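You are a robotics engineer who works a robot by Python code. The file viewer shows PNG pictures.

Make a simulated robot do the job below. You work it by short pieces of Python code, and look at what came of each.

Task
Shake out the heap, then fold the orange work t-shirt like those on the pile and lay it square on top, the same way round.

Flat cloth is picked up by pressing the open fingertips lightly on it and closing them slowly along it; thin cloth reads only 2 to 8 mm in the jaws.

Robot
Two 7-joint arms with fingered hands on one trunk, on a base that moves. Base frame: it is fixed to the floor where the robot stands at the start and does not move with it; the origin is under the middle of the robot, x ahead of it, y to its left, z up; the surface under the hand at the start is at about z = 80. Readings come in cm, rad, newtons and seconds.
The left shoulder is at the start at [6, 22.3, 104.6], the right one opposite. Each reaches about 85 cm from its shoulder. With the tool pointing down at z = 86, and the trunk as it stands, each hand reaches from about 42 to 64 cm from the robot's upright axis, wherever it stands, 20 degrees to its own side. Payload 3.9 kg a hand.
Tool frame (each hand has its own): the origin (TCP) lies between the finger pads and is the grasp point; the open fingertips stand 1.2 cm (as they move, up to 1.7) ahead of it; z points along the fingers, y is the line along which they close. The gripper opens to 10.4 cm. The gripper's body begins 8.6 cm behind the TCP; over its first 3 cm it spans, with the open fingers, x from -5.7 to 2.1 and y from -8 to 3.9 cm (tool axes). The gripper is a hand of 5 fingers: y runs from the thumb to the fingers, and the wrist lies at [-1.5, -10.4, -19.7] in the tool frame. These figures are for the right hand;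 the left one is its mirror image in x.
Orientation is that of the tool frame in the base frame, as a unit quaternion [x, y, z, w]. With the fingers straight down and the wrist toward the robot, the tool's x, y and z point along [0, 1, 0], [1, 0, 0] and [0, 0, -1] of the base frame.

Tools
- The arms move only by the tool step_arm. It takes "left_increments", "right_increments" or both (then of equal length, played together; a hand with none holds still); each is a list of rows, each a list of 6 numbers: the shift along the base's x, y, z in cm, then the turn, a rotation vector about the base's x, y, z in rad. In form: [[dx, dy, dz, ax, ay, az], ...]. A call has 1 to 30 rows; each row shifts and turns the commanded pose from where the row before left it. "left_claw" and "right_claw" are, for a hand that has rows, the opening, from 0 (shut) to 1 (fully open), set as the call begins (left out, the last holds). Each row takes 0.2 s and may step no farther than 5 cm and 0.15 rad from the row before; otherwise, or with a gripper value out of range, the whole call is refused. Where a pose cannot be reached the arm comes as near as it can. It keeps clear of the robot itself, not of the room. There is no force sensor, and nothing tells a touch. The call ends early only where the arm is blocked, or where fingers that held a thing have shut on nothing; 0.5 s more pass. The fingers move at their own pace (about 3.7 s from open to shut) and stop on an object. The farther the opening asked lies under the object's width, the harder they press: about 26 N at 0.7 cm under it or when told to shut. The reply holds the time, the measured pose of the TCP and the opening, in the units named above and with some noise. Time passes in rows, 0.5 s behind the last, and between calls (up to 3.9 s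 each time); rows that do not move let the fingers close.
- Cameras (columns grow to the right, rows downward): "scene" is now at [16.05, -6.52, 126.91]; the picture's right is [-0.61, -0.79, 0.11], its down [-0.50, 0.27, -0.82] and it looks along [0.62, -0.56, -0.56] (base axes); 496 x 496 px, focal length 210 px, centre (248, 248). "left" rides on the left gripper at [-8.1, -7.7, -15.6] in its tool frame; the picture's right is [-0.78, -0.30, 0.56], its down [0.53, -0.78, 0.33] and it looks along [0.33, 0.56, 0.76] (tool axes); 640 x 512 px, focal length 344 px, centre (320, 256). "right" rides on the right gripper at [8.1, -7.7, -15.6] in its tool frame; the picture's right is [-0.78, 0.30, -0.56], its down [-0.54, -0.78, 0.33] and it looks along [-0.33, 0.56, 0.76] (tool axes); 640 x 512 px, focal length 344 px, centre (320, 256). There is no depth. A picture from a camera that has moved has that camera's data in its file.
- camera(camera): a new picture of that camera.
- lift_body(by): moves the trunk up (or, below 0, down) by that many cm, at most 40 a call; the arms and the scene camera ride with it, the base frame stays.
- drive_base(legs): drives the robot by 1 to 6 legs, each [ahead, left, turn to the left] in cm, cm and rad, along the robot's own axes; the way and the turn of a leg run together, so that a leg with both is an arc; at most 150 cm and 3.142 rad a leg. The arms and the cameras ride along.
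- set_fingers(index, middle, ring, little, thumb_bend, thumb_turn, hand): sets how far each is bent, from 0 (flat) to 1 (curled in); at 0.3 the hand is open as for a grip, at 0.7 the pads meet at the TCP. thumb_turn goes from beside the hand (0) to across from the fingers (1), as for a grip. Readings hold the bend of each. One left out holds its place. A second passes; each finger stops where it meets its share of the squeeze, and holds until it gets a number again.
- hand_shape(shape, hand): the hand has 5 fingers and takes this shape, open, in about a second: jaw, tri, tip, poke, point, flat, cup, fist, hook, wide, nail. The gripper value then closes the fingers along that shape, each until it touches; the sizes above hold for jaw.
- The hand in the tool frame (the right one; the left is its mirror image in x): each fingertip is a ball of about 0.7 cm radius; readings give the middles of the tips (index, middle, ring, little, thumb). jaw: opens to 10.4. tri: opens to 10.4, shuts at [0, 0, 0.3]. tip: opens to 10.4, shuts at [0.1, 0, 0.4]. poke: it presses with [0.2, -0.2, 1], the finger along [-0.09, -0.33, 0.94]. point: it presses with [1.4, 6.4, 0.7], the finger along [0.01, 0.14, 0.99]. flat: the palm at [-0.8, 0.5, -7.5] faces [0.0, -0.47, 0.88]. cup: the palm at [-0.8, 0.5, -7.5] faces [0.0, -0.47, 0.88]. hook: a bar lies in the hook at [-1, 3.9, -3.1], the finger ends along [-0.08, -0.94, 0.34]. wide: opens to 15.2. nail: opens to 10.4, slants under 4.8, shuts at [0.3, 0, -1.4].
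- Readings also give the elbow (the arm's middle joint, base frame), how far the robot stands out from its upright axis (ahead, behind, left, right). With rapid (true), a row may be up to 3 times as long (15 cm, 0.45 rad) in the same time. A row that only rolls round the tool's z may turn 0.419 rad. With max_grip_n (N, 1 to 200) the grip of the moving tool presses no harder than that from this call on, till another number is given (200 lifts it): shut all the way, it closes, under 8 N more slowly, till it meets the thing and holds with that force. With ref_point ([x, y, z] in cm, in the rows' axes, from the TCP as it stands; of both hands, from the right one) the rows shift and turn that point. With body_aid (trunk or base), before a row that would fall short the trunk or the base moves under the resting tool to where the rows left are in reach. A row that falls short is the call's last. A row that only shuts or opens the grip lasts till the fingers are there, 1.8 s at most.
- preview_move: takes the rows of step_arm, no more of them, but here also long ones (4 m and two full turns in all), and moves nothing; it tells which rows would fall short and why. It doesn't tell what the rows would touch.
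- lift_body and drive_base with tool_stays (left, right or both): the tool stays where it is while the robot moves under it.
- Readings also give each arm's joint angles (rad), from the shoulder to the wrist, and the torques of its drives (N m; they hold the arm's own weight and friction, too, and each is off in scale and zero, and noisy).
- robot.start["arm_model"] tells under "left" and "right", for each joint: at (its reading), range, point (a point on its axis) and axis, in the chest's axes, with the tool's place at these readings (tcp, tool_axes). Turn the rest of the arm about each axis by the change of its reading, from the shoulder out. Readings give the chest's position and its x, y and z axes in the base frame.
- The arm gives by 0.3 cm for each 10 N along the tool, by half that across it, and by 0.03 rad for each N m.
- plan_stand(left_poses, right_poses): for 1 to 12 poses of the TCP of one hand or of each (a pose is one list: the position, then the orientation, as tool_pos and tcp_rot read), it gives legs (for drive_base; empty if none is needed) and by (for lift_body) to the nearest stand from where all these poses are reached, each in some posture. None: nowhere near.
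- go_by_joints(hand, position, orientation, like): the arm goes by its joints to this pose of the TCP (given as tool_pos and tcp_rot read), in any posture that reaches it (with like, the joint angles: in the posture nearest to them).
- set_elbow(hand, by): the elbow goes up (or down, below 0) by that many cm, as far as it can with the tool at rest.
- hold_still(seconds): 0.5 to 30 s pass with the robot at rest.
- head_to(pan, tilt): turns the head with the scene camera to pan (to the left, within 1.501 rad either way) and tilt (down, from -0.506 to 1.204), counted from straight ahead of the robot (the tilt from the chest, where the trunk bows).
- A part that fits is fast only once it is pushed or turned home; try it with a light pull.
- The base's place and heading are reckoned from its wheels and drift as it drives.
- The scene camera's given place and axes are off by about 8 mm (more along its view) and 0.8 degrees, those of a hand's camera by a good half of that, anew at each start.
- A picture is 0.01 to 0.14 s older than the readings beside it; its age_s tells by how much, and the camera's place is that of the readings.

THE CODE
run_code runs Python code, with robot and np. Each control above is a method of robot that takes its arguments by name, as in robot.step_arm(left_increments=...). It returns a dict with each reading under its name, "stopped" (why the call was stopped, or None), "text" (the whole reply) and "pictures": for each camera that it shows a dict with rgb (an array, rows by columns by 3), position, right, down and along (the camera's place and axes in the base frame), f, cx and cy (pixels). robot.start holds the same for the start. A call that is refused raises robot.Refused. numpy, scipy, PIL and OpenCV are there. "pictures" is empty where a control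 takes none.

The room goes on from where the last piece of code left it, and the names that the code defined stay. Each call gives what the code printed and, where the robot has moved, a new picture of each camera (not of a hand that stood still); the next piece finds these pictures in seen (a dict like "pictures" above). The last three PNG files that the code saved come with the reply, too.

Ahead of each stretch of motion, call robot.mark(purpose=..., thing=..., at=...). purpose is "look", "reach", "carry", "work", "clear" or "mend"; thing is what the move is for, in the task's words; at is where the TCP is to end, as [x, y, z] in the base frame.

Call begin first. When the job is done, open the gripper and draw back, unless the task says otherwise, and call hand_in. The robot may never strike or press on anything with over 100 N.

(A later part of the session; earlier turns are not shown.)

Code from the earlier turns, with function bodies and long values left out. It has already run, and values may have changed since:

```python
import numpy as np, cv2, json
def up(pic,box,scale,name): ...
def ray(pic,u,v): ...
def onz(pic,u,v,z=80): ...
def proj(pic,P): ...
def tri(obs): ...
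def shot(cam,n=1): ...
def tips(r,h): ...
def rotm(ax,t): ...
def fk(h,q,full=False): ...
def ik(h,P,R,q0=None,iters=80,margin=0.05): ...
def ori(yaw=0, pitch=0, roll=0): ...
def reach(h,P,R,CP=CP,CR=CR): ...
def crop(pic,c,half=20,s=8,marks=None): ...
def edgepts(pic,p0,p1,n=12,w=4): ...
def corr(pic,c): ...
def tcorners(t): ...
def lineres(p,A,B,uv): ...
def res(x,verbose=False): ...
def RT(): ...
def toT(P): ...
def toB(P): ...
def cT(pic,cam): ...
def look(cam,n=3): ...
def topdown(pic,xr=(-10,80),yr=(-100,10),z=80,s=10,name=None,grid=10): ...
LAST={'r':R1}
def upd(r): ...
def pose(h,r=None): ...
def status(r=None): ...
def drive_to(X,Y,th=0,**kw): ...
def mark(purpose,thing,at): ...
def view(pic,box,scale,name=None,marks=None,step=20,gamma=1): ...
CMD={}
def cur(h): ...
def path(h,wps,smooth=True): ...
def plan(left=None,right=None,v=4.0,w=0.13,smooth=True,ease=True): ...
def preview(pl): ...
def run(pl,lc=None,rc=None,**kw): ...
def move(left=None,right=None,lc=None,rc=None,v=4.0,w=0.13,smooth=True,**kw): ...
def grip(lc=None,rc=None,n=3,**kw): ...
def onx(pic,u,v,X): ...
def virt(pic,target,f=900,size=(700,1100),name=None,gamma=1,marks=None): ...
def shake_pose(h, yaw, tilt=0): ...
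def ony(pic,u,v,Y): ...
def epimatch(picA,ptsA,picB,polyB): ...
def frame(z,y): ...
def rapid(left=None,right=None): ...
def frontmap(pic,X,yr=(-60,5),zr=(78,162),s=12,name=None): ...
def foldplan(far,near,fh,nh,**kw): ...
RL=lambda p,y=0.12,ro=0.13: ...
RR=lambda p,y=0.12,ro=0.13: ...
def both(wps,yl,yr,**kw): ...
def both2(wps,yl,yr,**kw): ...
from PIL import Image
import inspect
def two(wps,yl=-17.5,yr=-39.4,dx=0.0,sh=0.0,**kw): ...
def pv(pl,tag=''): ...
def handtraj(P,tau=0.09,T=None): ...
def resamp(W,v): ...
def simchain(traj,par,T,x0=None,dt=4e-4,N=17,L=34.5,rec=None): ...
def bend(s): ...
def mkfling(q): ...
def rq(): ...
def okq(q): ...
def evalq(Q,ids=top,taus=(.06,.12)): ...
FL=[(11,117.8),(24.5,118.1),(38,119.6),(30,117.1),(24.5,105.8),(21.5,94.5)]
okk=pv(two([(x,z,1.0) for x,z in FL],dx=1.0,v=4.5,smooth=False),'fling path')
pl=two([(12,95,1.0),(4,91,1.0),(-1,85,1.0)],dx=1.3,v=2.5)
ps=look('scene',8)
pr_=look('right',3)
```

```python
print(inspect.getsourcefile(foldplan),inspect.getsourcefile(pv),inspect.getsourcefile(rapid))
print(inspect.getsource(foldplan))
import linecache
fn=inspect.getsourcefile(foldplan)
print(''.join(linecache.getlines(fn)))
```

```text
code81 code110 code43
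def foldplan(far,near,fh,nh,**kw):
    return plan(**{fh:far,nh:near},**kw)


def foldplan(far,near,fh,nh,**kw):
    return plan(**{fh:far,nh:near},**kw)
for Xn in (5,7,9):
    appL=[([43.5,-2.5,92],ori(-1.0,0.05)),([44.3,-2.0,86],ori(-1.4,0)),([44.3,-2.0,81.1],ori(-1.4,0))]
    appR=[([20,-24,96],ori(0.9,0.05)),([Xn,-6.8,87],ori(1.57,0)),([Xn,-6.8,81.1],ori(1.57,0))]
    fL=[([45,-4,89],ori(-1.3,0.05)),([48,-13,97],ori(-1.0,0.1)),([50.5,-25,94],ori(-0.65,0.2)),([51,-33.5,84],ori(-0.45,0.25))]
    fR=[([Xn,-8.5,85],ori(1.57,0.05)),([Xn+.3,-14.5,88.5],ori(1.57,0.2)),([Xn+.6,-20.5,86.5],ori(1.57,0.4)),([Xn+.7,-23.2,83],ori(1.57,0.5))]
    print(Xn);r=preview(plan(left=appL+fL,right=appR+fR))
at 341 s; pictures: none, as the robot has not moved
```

```python
pl=two([(-3,81.6,1.0)],dx=1.3,v=2)
p2=None
if pv(pl,'down'):
    mark('mend','hem of the t-shirt (set it down at the table edge)',[-3,-17.5,81.6])
    run(pl)
    mark('clear','hem of the t-shirt',[2,-10,100])
    grip(lc=0.4,rc=0.4,n=1)
    p2=plan(left=[([-5.5,-13,81.8],RL(0.85,0.15,0.07)),([-5,-9,88],RL(0.55,0.2,0.07)),([6,-12,100],ori(-0.3,0.05))],
            right=[([-4.5,-43.8,81.8],RR(0.85,0.15,0.07)),([-3,-47,88],RR(0.55,0.2,0.07)),([24,-36,101],ori(0.3,0.1))],v=[2,3,4],w=0.13)
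    if pv(p2,'away'):
        run(p2);status()
        Cs=look('scene',3);Cl=look('left',2);Cr=look('right',2)
        Image.fromarray(np.hstack([topdown(p,(-8,50),(-50,-4),82,11,grid=5) for p in (Cs,Cl,Cr)])).save('a.png')
```

```text
down OK
away left hand would fall short: row 3, 4, 5, 6, 7, 8, 9, 10, 11, 12 (row 3: joint 4 at its end (1 is at the shoulder); short by 1.0 cm and 0.035 rad; another posture of the arm reaches the last pose; with body_aid the robot looks for a place from which the rows are in reach)
right hand would fall short: row 4, 5, 6, 7 (row 4: joint 4 at its end (1 is at the shoulder); short by 2.0 cm and 0.105 rad; another posture of the arm reaches the last pose; with body_aid the robot looks for a place from which
at 344 s; pictures: scene, right, left
```

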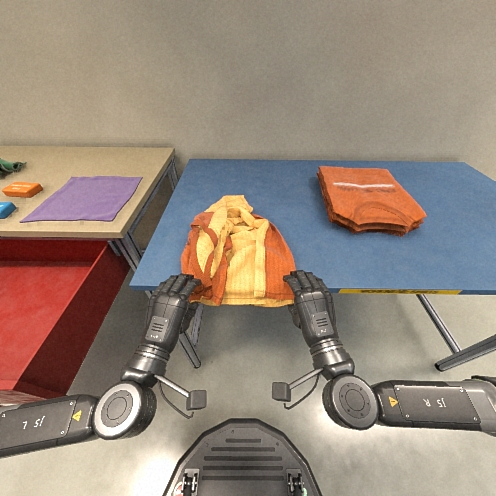

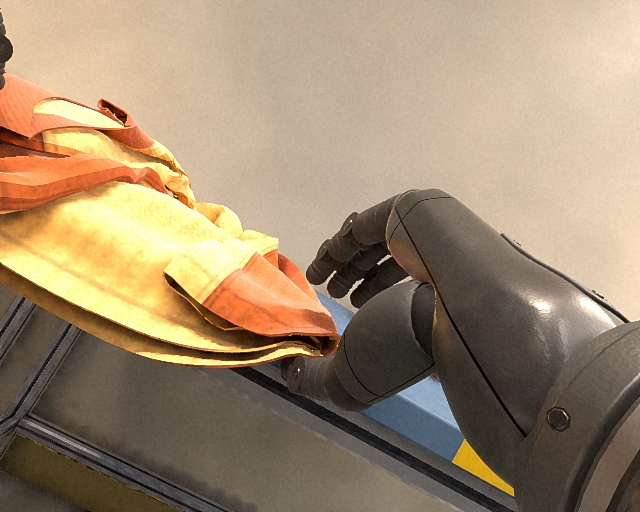

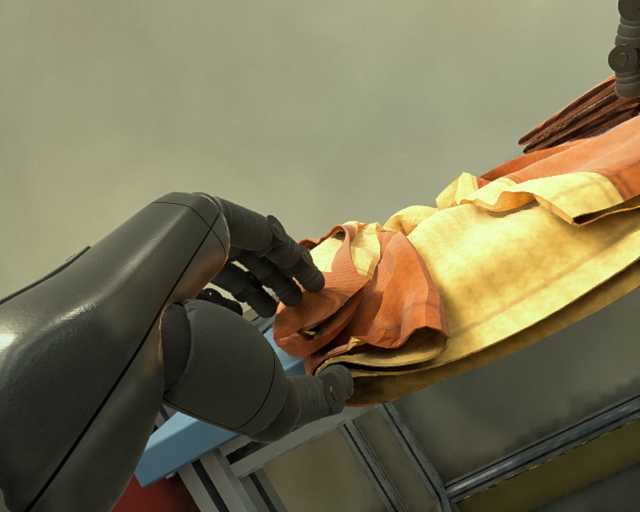

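```python
Cs=look('scene',6);Cl=look('left',3);Cr=look('right',3)
view(Cl,(250,200,460,420),5,'l.png',gamma=.9);view(Cs,(165,185,305,315),8,'s.png',gamma=1.1,step=10);view(Cr,(0,50,220,270),5,'r.png',gamma=1.4)
status();print([toT(p).round(1) for p in LAST['r']['left_fingertips']])
```

```text
left [ -2.93 -17.46  81.63] yaw,pitch,roll [-0.15  1.   -0.07] open 4.09 q [0.614, 0.911, -1.356, 2.402, -1.042, -1.206, 1.637] elbow [-30.  18.  85.]
right [ -1.77 -39.43  81.59] yaw,pitch,roll [0.15 1.   0.07] open 4.17 q [0.878, 0.902, -1.609, 2.372, -0.997, -1.33, 1.724] elbow [-26. -75.  88.]
t 343.4 base [-45.6 -28.5] 0.003 trunk [-17.1, 22.1] out [47.0, 43.0, 54.0, 53.0] stopped None
[array([-45.8, -23.9,   0.4]), array([-44.2, -23.1,   0.4]), array([-42.6, -22.5,  -0.1]), array([-41.2, -21.9,  -1.2]), array([-43.1, -28.9,   0.3])]
at 344 s; pictures: l.png, s.png, r.png
```

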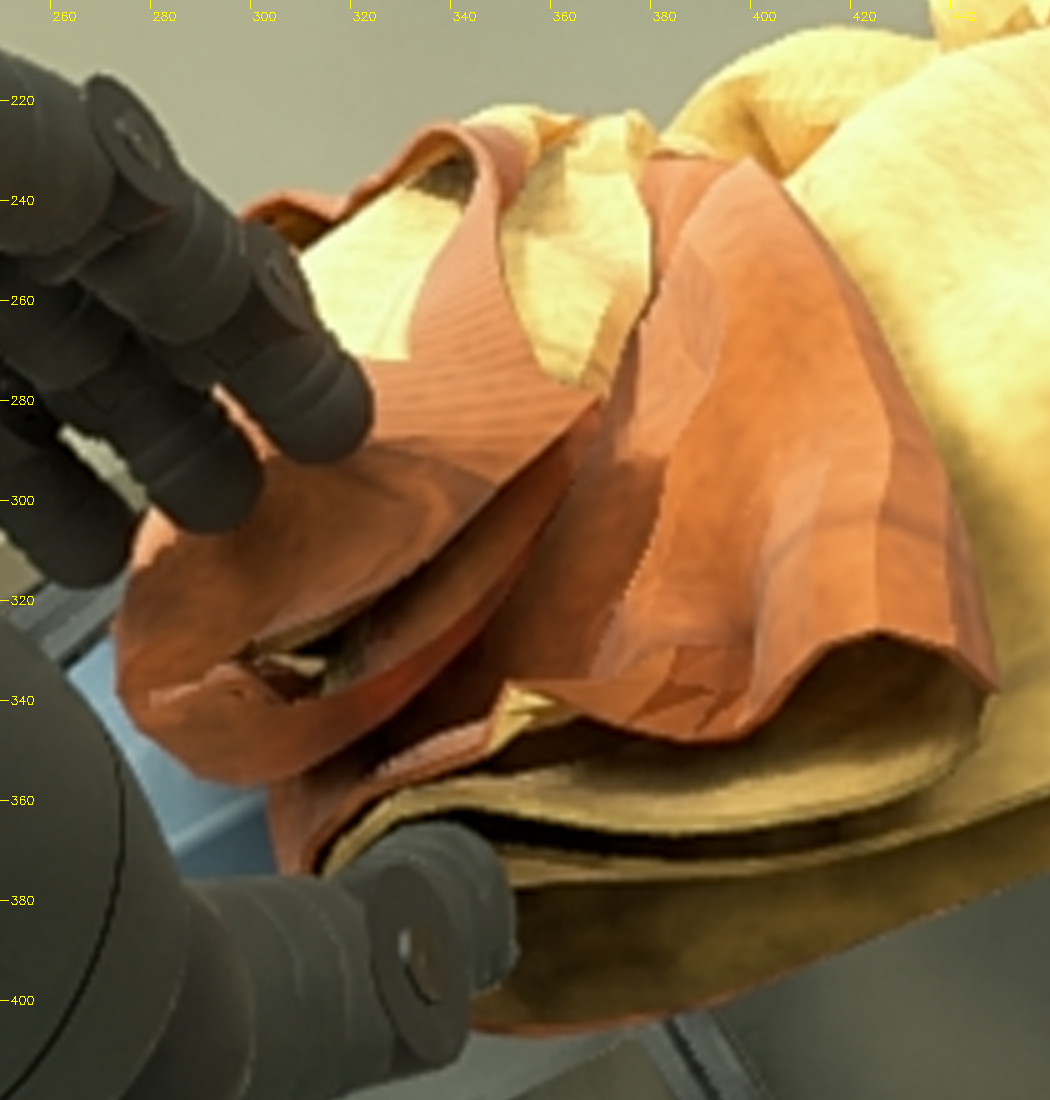

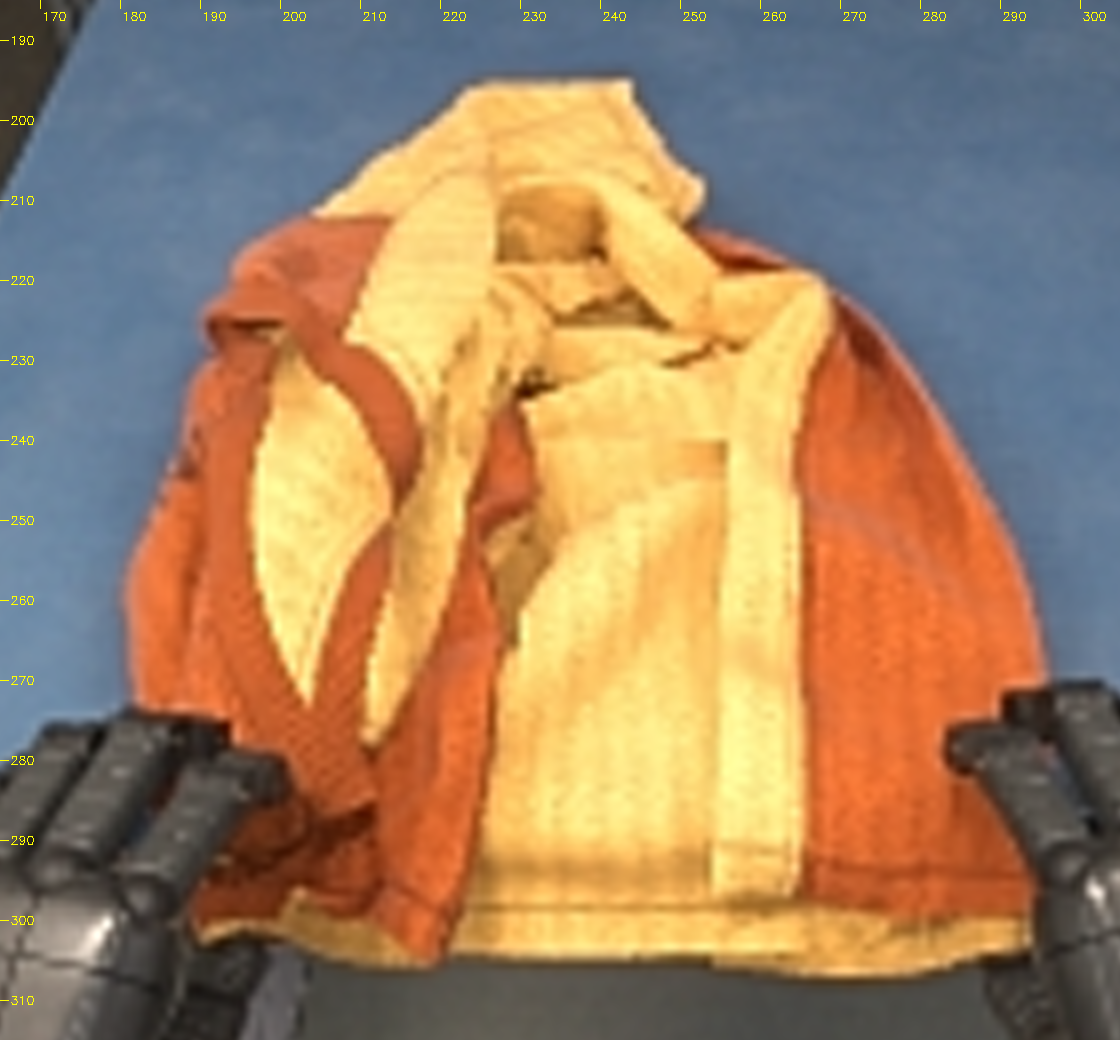

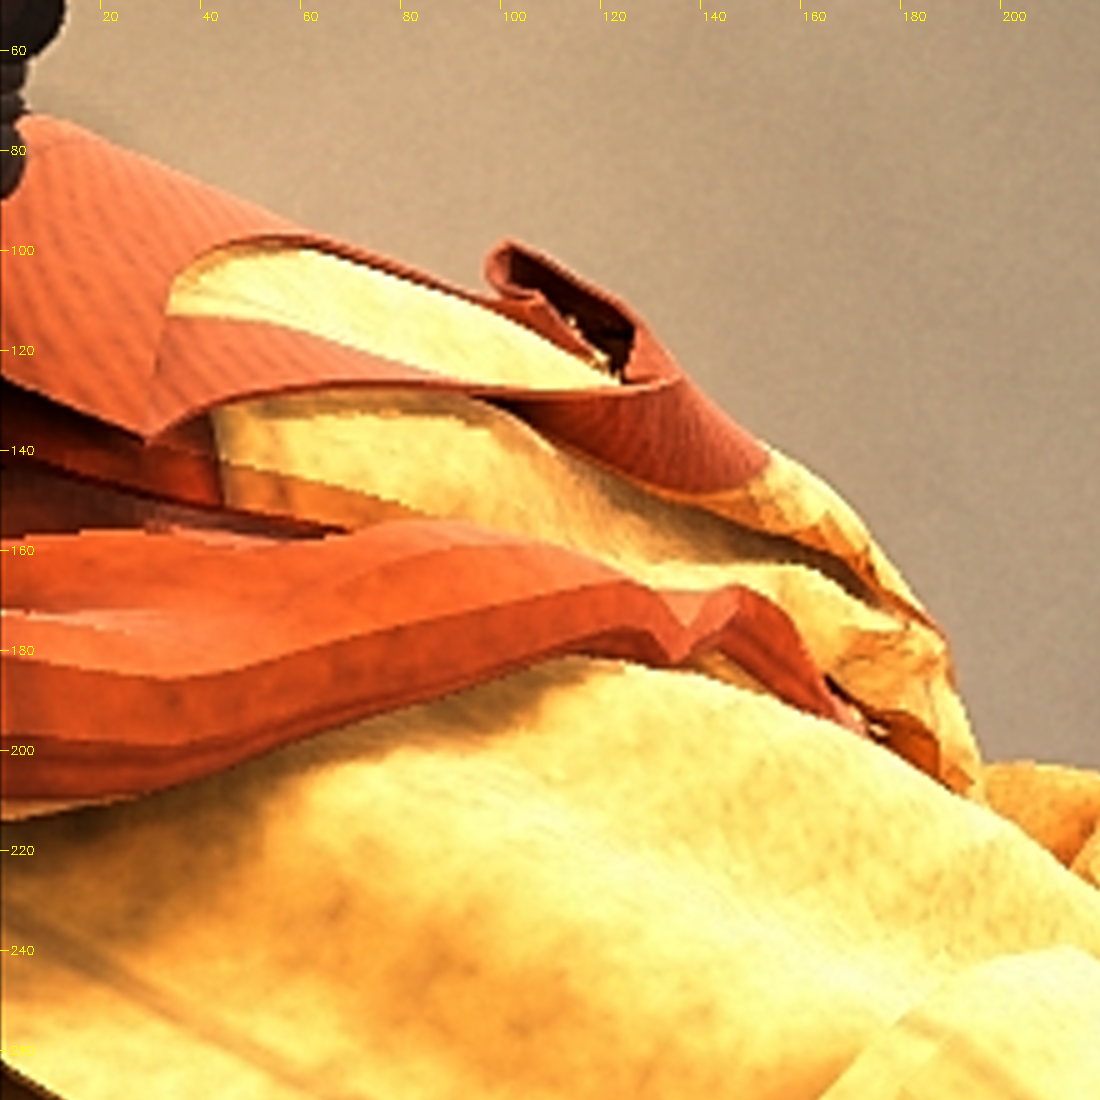

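```python
print('neck L',tri([(Cl,369,279),(Cr,29,138),(Cs,211.5,286)]))
print('sh pt L',tri([(Cr,43,135),(Cs,210.5,277)]))
print('hem flap tube',tri([(Cl,449,338),(Cs,220,304)]))
print('hem notch',tri([(Cl,351,337),(Cs,201.5,296.5)]))
print('seam mid',tri([(Cl,330,317),(Cs,201,290.5)]),tri([(Cl,302,328),(Cs,194,293)]))
print('neck R',tri([(Cl,301,241),(Cr,98,102),(Cs,190.5,225)]))
for uv in [(275,340),(295,356),(280,300),(305,375)]:
    print(uv,[onx(Cl,*uv,x).round(1) for x in (-2.5,-1,0.5)])
for uv in [(226,196),(243,195),(253,208),(204,212),(215,203),(226,205)]: print(uv,onz(Cs,*uv,80.8).round(1))
print('table edge',onz(Cs,130,286,80.05),onz(Cs,340,288,80.05))
```

```text
neck L (array([ -0.61, -21.25,  81.93]), array([0.31, 0.45, 0.33]))
sh pt L (array([  1.53, -20.71,  82.22]), array([0.12, 0.12]))
hem flap tube (array([ -3.52, -23.  ,  78.09]), array([0.04, 0.04]))
hem notch (array([ -2.81, -18.8 ,  80.28]), array([0., 0.]))
seam mid (array([ -2.01, -18.49,  81.57]), array([0.25, 0.25])) (array([ -2.96, -17.1 ,  81.95]), array([0.24, 0.24]))
neck R (array([ 14.49, -15.13,  87.35]), array([1.24, 0.68, 0.92]))
(275, 340) [array([ -2.5, -15.1,  82.1]), array([ -1. , -14.5,  81.9]), array([  0.5, -13.9,  81.7])]
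(295, 356) [array([ -2.5, -15.6,  80.8]), array([ -1. , -15.1,  80.5]), array([  0.5, -14.5,  80.3])]
(280, 300) [array([ -2.5, -16.5,  83.8]), array([ -1. , -16. ,  83.8]), array([  0.5, -15.5,  83.7])]
(305, 375) [array([ -2.5, -15.5,  79.7]), array([ -1. , -15. ,  79.3]), array([  0.5, -14.4,  78.9])]
(226, 196) [ 39.7 -21.4  80.8]
(243, 195) [ 40.5 -27.8  80.8]
(253, 208) [ 32.2 -31.4  80.8]
(204, 212) [ 29.6 -14.7  80.8]
(215, 203) [ 35.  -17.8  80.8]
(226, 205) [ 33.9 -21.9  80.8]
table edge [ 0.12279499 -0.70219318 80.05      ] [-2.50901056e-02 -5.25012496e+01  8.00500000e+01]
at 344 s; pictures: none, as the robot has not moved
```

```python
pl=plan(left=[([-3.7,-17.2,82.6],RL(1.0,0.15,0.07)),([-3.4,-16.7,83.6],RL(.95,0.15,0.07)),([-2.2,-16.4,83.4],RL(.87,0.15,0.07)),([-1.0,-16.3,83.0],RL(.8,0.15,0.07))],
        right=[([-2,-46.3,81.9],RR(1.0,0.15,0.07)),([4,-47,88],RR(.9,0.15,0.07)),([15,-43,96],RR(.5,0.2,0.07)),([27,-30,98],ori(.35,0.1))],v=[2,3,4,4],w=0.13)
if pv(pl):
    mark('mend','shoulders of the t-shirt (take them anew)',[-1,-16.3,83])
    run(pl,lc=0.45,rc=0.35);status()
    Cs=look('scene',3);Cl=look('left',2);Cr=look('right',3)
    view(Cl,(240,210,460,430),4,'l.png',gamma=.9)
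    Image.fromarray(np.hstack([topdown(p,(5,48),(-42,-6),81.5,18,grid=5) for p in (Cs,Cr)])).save('a.png')
```

```text
OK
left [ -1.   -16.22  82.98] yaw,pitch,roll [-0.15  0.79 -0.07] open 4.59 q [0.75, 0.951, -1.253, 2.489, -0.572, -1.22, 1.47] elbow [-28.  19.  88.]
right [ 26.94 -30.06  97.95] yaw,pitch,roll [ 0.35  0.1  -0.  ] open 3.81 q [1.901, 0.152, -1.435, 0.866, 1.302, -1.1, 0.414] elbow [ -8. -54. 110.]
t 348.4 base [-45.6 -28.5] 0.003 trunk [-17.1, 22.1] out [79.0, 42.0, 55.0, 32.0] stopped None
at 348 s; pictures: scene, right, left, l.png, a.png
```

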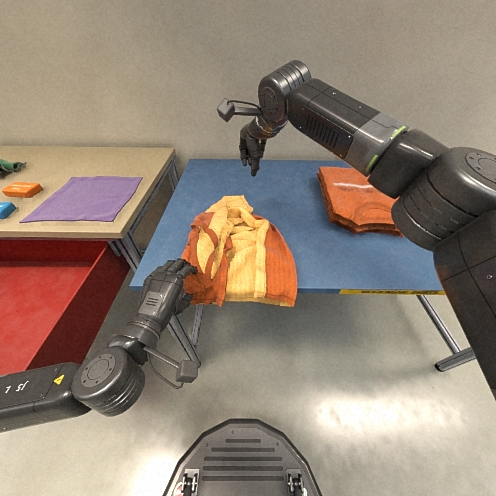

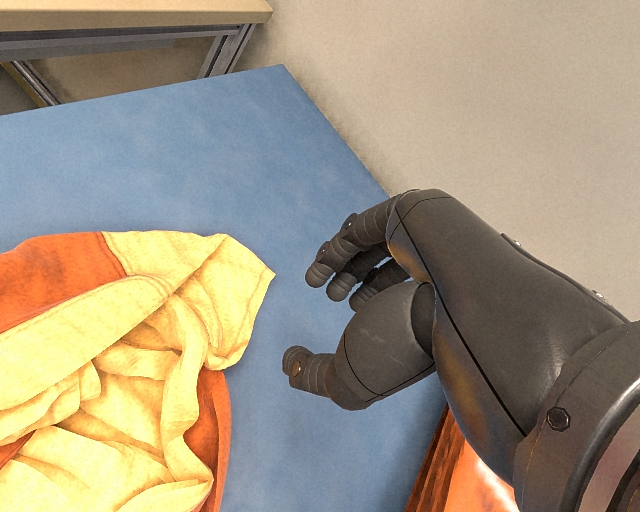

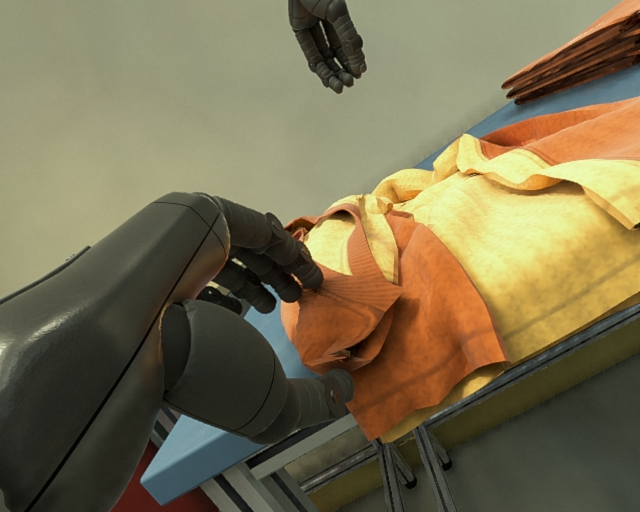

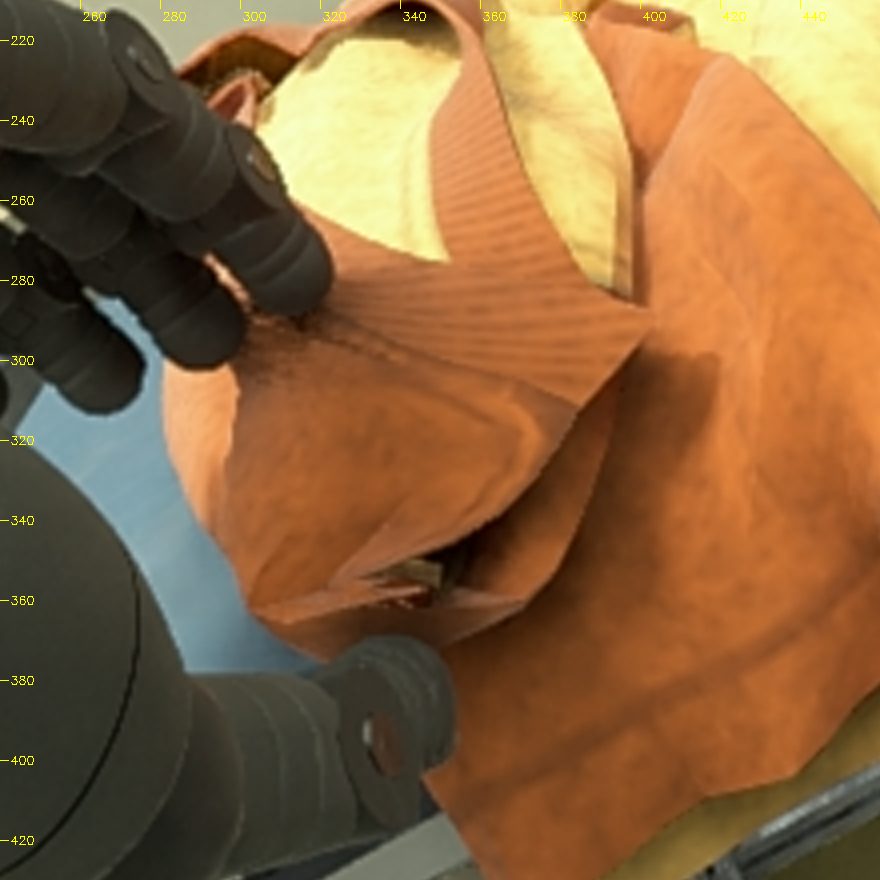

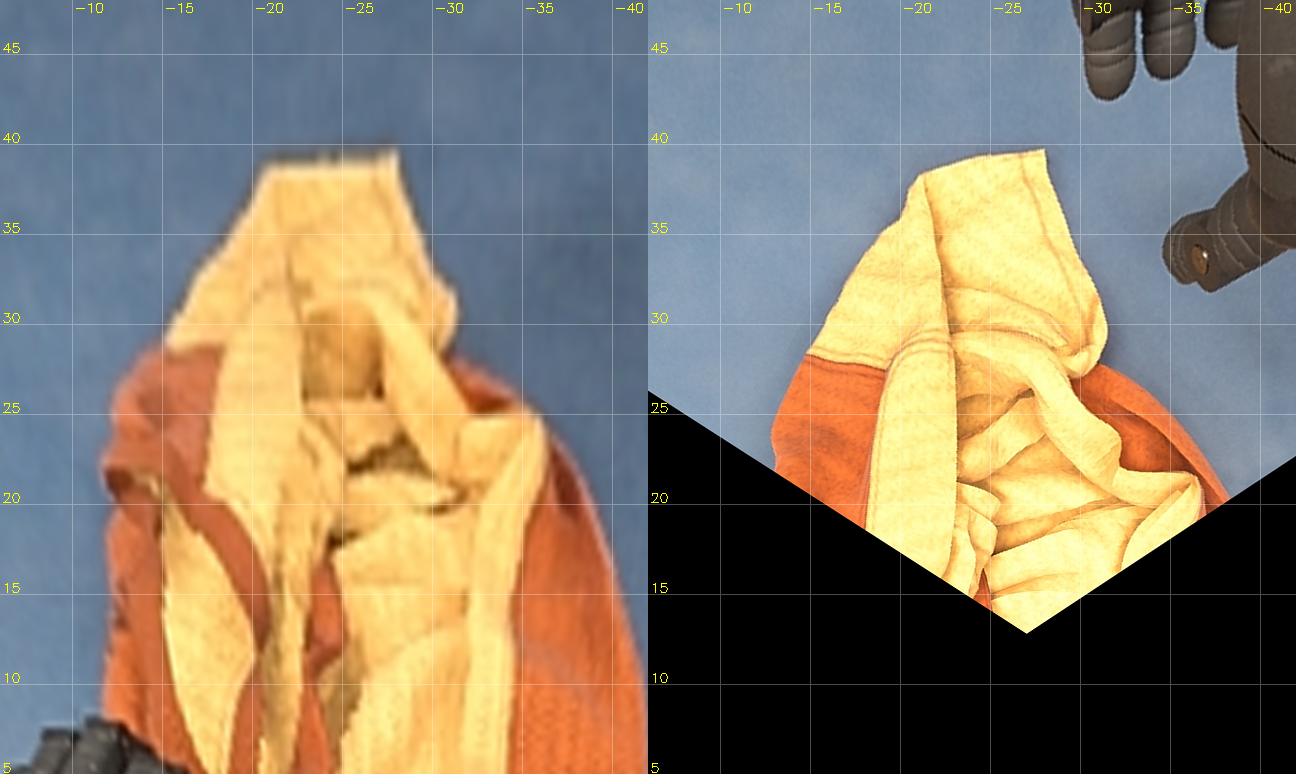

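```python
view(Cs,(185,188,262,250),13,'s.png',gamma=1.1,step=10);view(Cr,(0,215,290,440),3.6,'r.png',gamma=1.5)
for a,b in [((127,276),(213.3,212.2)),((101,232),(204,212)),((174,290),(226,207)),((224,234),(225,196)),((275,274),(243.5,195))]:
    print(a,tri([(Cr,*a),(Cs,*b)]))
```

```text
(127, 276) (array([ 26.86, -18.92,  82.85]), array([0.6, 0.6]))
(101, 232) (array([ 28.08, -15.02,  82.07]), array([0.01, 0.01]))
(174, 290) (array([ 28.53, -22.62,  83.82]), array([0.23, 0.23]))
(224, 234) (array([ 37.36, -21.16,  82.4 ]), array([0.1, 0.1]))
(275, 274) (array([ 39.75, -27.91,  81.38]), array([0.01, 0.01]))
at 348 s; pictures: s.png, r.png
```

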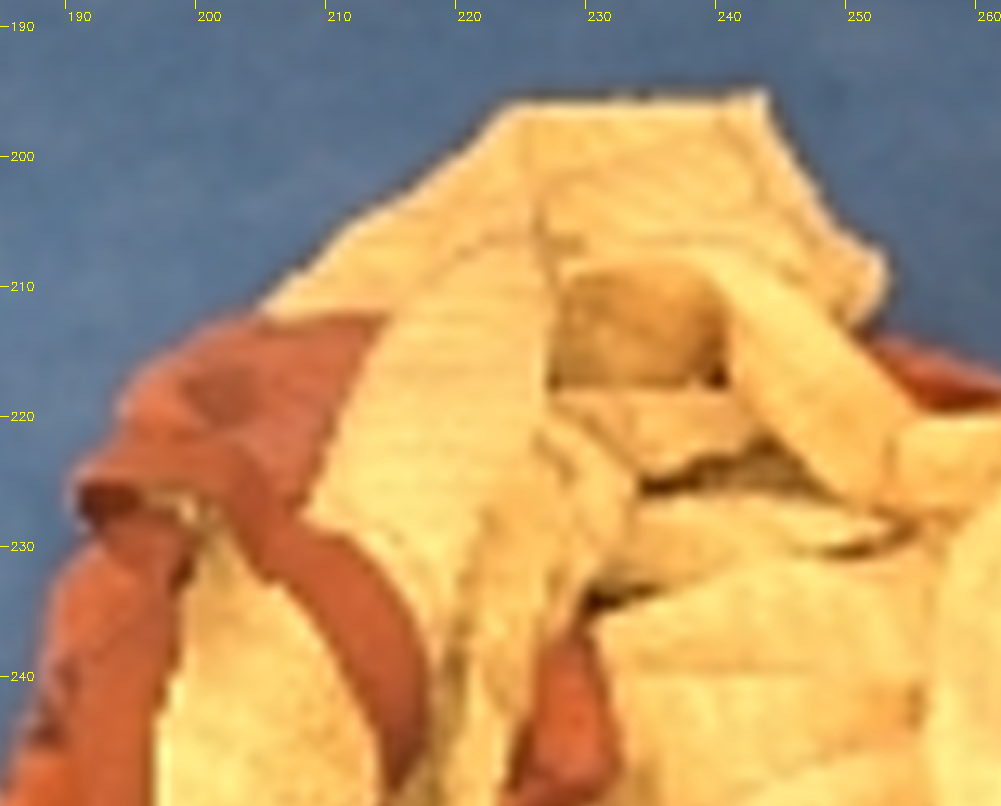

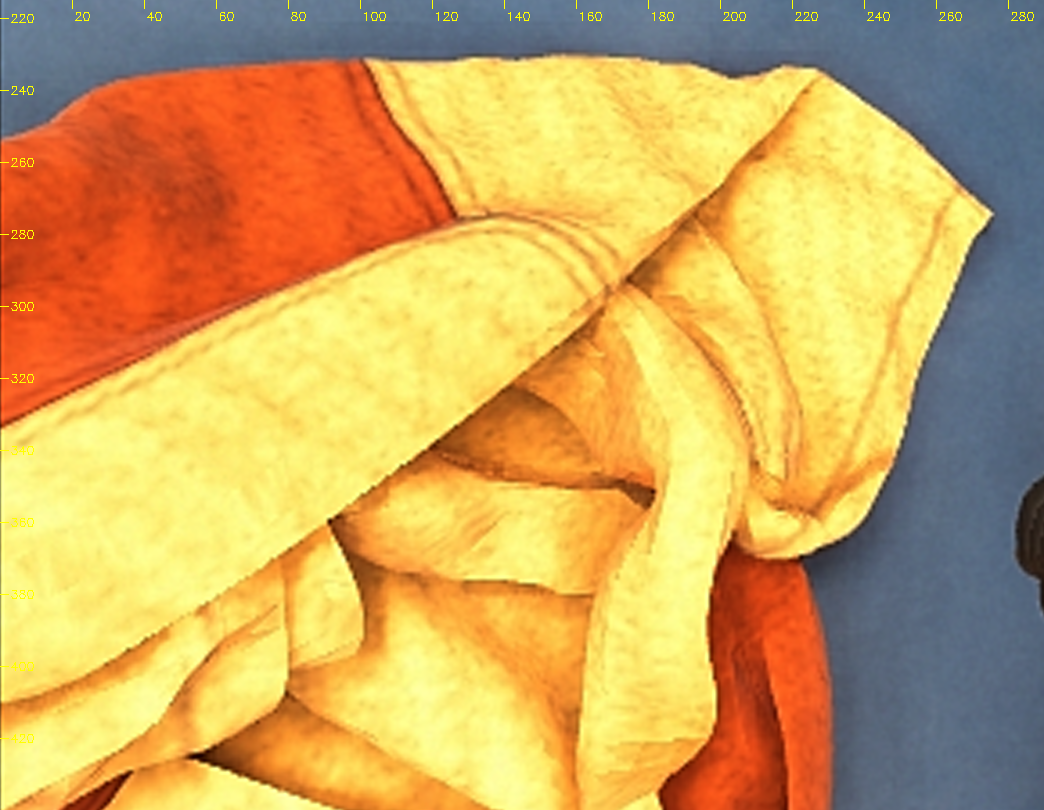

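```python
pl=plan(right=[([26.2,-21,91],ori(1.1,0.05)),([26,-19,87],ori(1.35,0.0)),([26,-19,83.2],ori(1.35,0.0))],v=[4,3,1.8],w=0.14)
if pv(pl):
    mark('mend','shoulders of the t-shirt (take them anew)',[26,-19,83.2])
    N=len(pl['right'][0]);pl['left']=(np.zeros((N,6)),np.repeat(pose('left')[0][None],N+1,0),np.repeat(pose('left')[1][None],N+1,0))
    keep=CMD.get('left')
    run(pl,lc=0.0,rc=0.68);status()
    if keep is not None: CMD['left']=keep
    Cl=look('left',2);Cr=look('right',2)
    Image.fromarray(np.hstack([view(Cl,(240,210,460,430),3.5,gamma=.9),view(Cr,(190,200,420,420),3.5,gamma=1.4)])).save('a.png')
```

```text
right hand would fall short: row 5, 6, 7, 8 (row 5: the arm is stretched; short by 0.4 cm and 0.035 rad; no clear posture reaches the last pose from here; it does with the base 10.0 cm ahead and 0.0 to the left and the trunk moved by -15.0; with body_aid the robot looks for a place from which the rows are in reach)
right
at 348 s; pictures: scene
```

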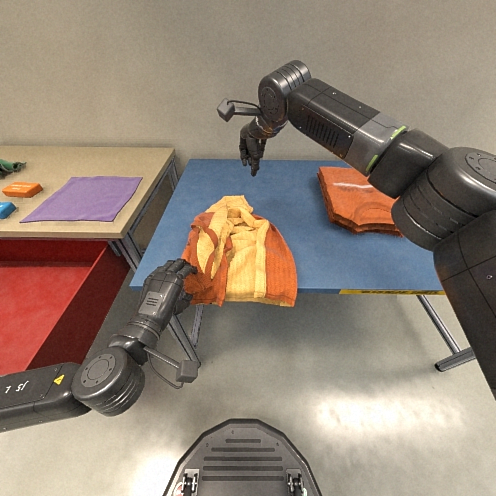

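```python
def hold(pl,h):
    N=len(list(pl.values())[0][0]);p,R=CMD.get(h) or pose(h)
    pl=dict(pl);pl[h]=(np.zeros((N,6)),np.repeat(p[None],N+1,0),np.repeat(R[None],N+1,0));return pl
for yaw,ro in ((1.25,-0.2),(1.2,-0.3),(1.1,-0.35)):
    pl=plan(right=[([25.6,-21,91],ori(1.0,0.05,ro*.7)),([25.6,-19,87],ori(yaw,0.0,ro)),([26,-19,83.2],ori(yaw,0.0,ro))],v=[4,3,1.8],w=0.14)
    if pv(pl,str((yaw,ro))):
        mark('mend','shoulders of the t-shirt (take them anew)',[26,-19,83.2])
        run(hold(pl,'left'),lc=0.0,rc=0.68);status()
        Cl=look('left',2);Cr=look('right',2)
        Image.fromarray(np.hstack([view(Cl,(240,210,460,430),3.5,gamma=.9),view(Cr,(190,200,420,420),3.5,gamma=1.4)])).save('a.png')
        break
```

```text
(1.25, -0.2) right hand would fall short: row 7, 8 (row 7: the arm is stretched; short by 1.0 cm and 0.07 rad; the last pose is in reach with the trunk moved by -5.0 cm; with body_aid the robot looks for a place from which the rows are in reach)
right 
(1.2, -0.3) OK
left [ -1.01 -16.25  83.  ] yaw,pitch,roll [-0.15  0.79 -0.07] open 0.0 q [0.75, 0.949, -1.253, 2.489, -0.572, -1.222, 1.468] elbow [-28.  19.  88.]
right [ 25.99 -19.1   83.15] yaw,pitch,roll [ 1.2 -0.  -0.3] open 6.78 q [1.653, -0.206, -1.292, 0.391, 1.464, -0.923, -0.789] elbow [ -8. -42. 102.]
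t 350.8 base [-45.6 -28.5] 0.003 trunk [-17.1, 22.1] out [78.0, 42.0, 55.0, 29.0] stopped None
at 351 s; pictures: scene, right, left, a.png
```

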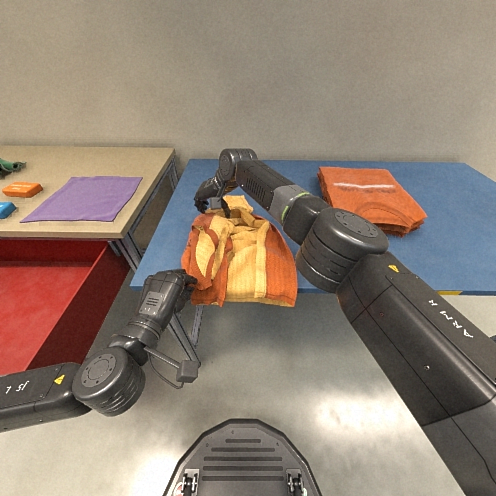

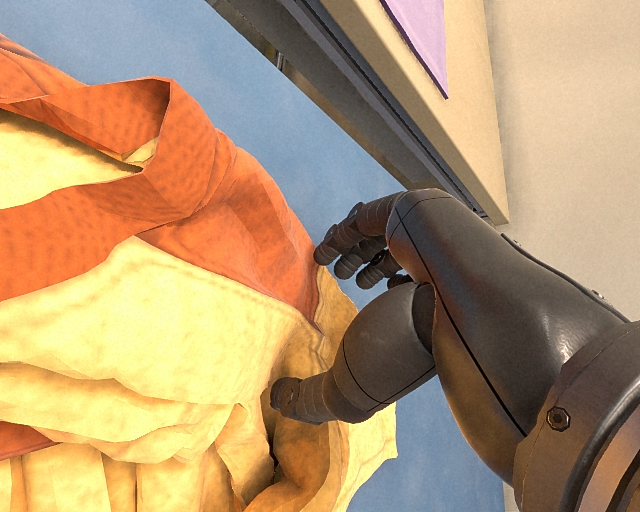

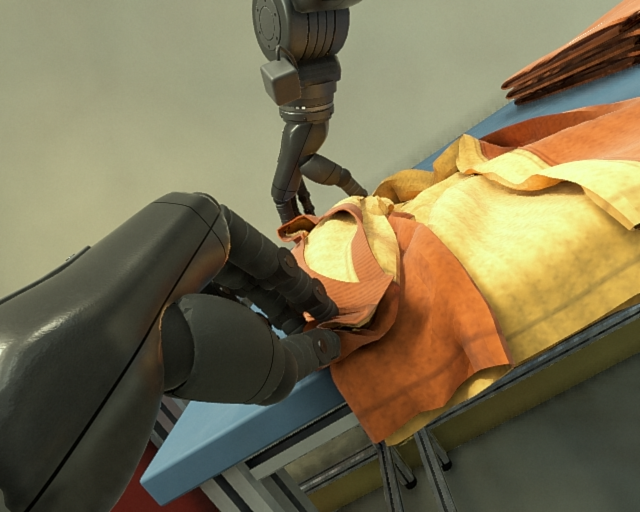

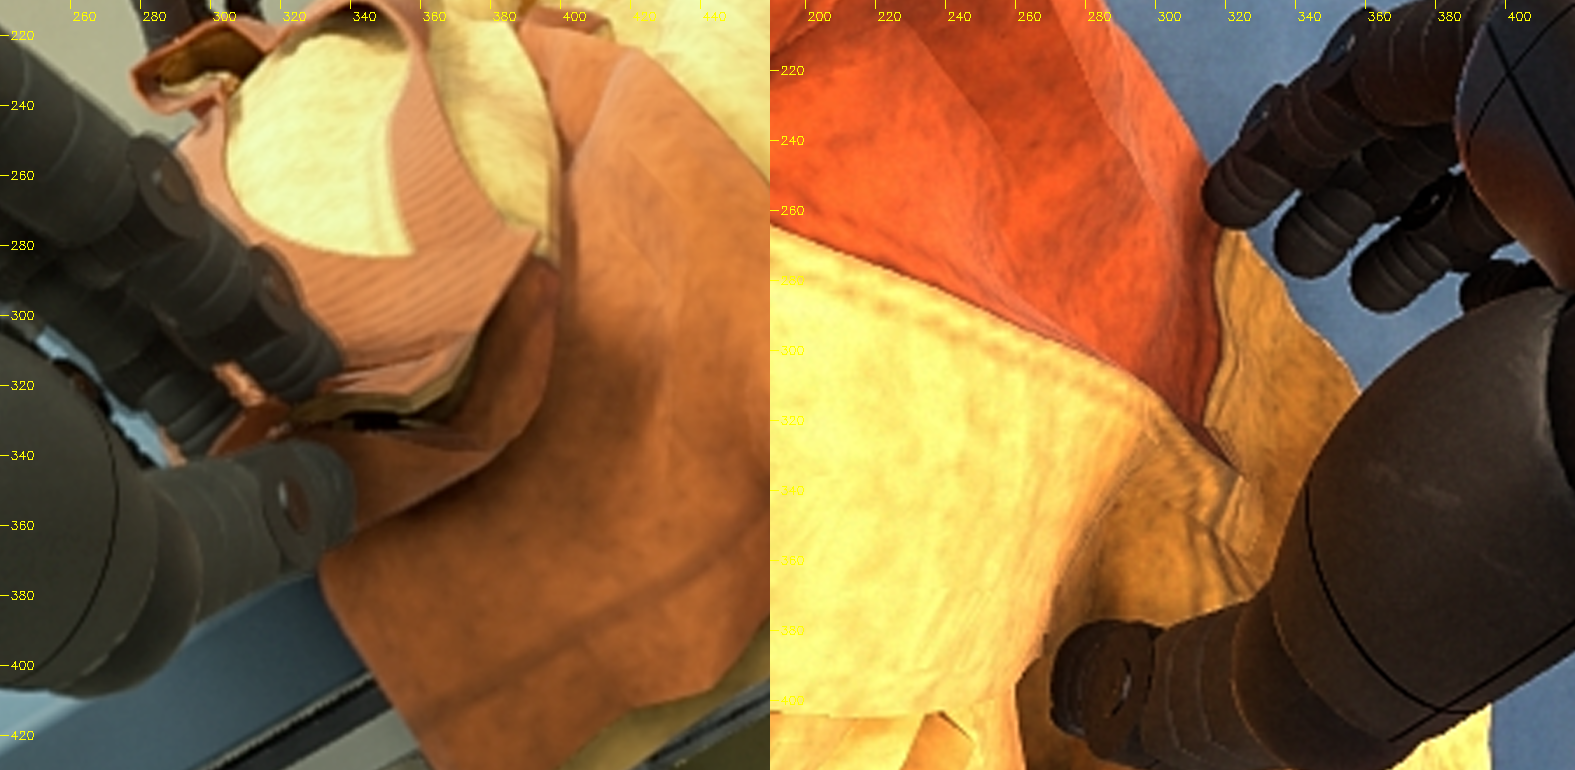

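```python
pl=plan(right=[([25.8,-19.0,82.7],ori(1.2,-0.02,-0.3))],v=1)
if pv(pl):
    run(pl);r=grip(rc=0,n=1);print(r['right_opening'],r['right_fingertips'])
    pl=plan(left=[([3,-16.2,90],RL(.7,0.15,0.07)),([9,-16,98],RL(.5,0.15,0.07))],right=[([25,-21,90],ori(1.1,0.0,-0.25)),([21,-32,99],ori(.7,0.15,-0.05))],v=2.5,w=0.12)
    if pv(pl):
        mark('mend','t-shirt (lift its upper half by the shoulders)',[20,-48,120])
        run(pl);status()
        Cs=look('scene',3);view(Cs,(150,150,330,320),6,'s.png')
```

```text
OK
0.0 [[0.61, 0.37, 0.5], [-1.41, 0.27, 0.58], [-2.66, -0.07, -0.01], [-4.27, 0.23, -1.21], [0.03, -1.26, 0.41]]
 OK
left [  9.03 -15.99  98.02] yaw,pitch,roll [-0.15  0.5  -0.07] open 0.0 q [1.428, 0.808, -0.984, 2.224, 0.6, -1.388, 1.08] elbow [-17.  16.  98.]
right [ 20.99 -32.1   98.94] yaw,pitch,roll [ 0.7   0.15 -0.05] open 0.0 q [1.894, 0.41, -1.408, 1.258, 1.454, -1.045, 0.18] elbow [-10. -62. 110.]
t 359.3 base [-45.6 -28.5] 0.003 trunk [-17.1, 22.1] out [72.0, 42.0, 52.0, 41.0] stopped None
at 360 s; pictures: scene, right, left, s.png
```

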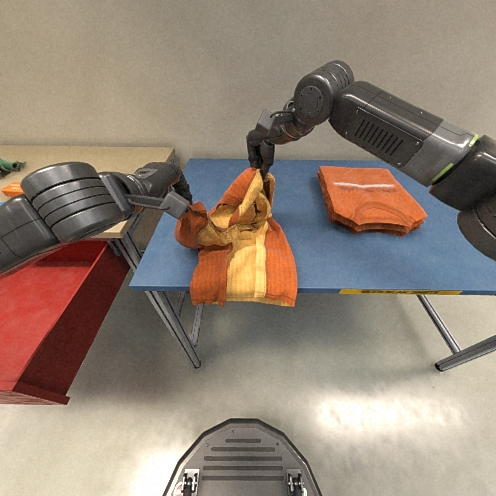

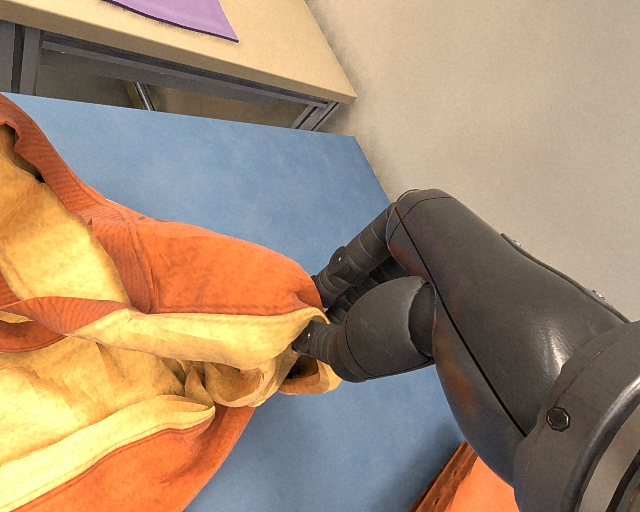

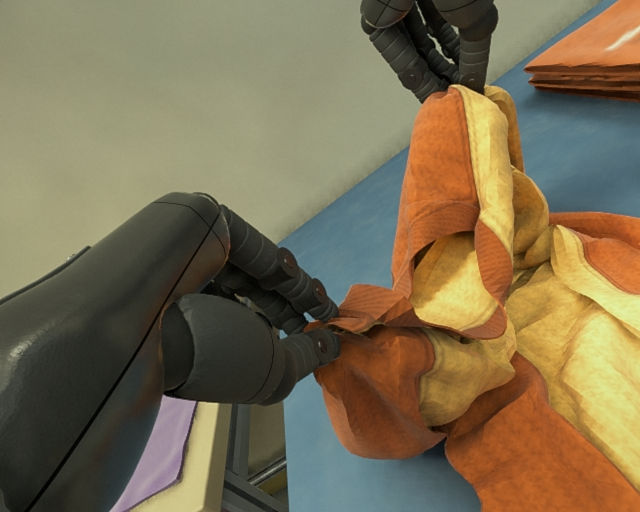

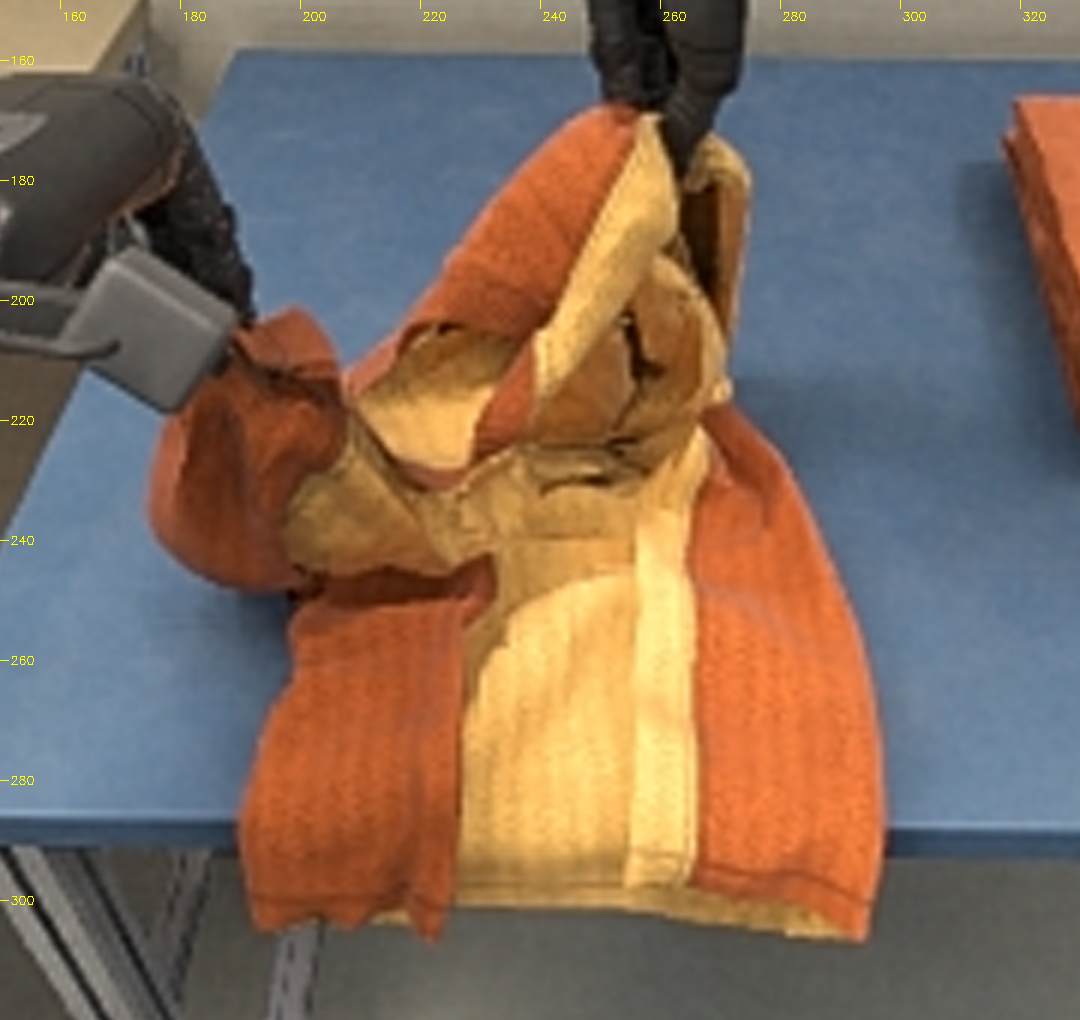

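```python
pl=plan(left=[([15,-16.2,113],RL(.45,0.05,0.07)),([22,-16.5,126.5],RL(.45,0.0,0.07))],right=[([19,-42,112],ori(.25,.35,0.05)),([21.5,-47,124.5],ori(-.05,.45,0.07))],v=3,w=0.12)
print(np.linalg.norm(pl['left'][1]-pl['right'][1],axis=1).round(1))
if pv(pl):
    run(pl);status()
    Cs=look('scene',3);view(Cs,(160,40,330,320),4,'s.png')
```

```text
[20.  20.4 21.2 22.3 23.5 24.7 25.8 26.9 27.9 28.8 29.7 30.3 30.6]
 OK
left [ 22.08 -16.68 126.51] yaw,pitch,roll [-0.01  0.45 -0.07] open 0.0 q [2.128, 0.272, -0.915, 1.042, 0.838, -1.494, 0.588] elbow [-11.   1. 118.]
right [ 21.51 -47.22 124.43] yaw,pitch,roll [-0.05  0.45  0.07] open 0.0 q [2.302, 0.527, -1.379, 1.19, 1.178, -1.312, 0.728] elbow [-15. -66. 120.]
t 362.6 base [-45.6 -28.5] 0.003 trunk [-17.1, 22.1] out [71.0, 42.0, 38.0, 44.0] stopped None
at 363 s; pictures: scene, right, left, s.png
```

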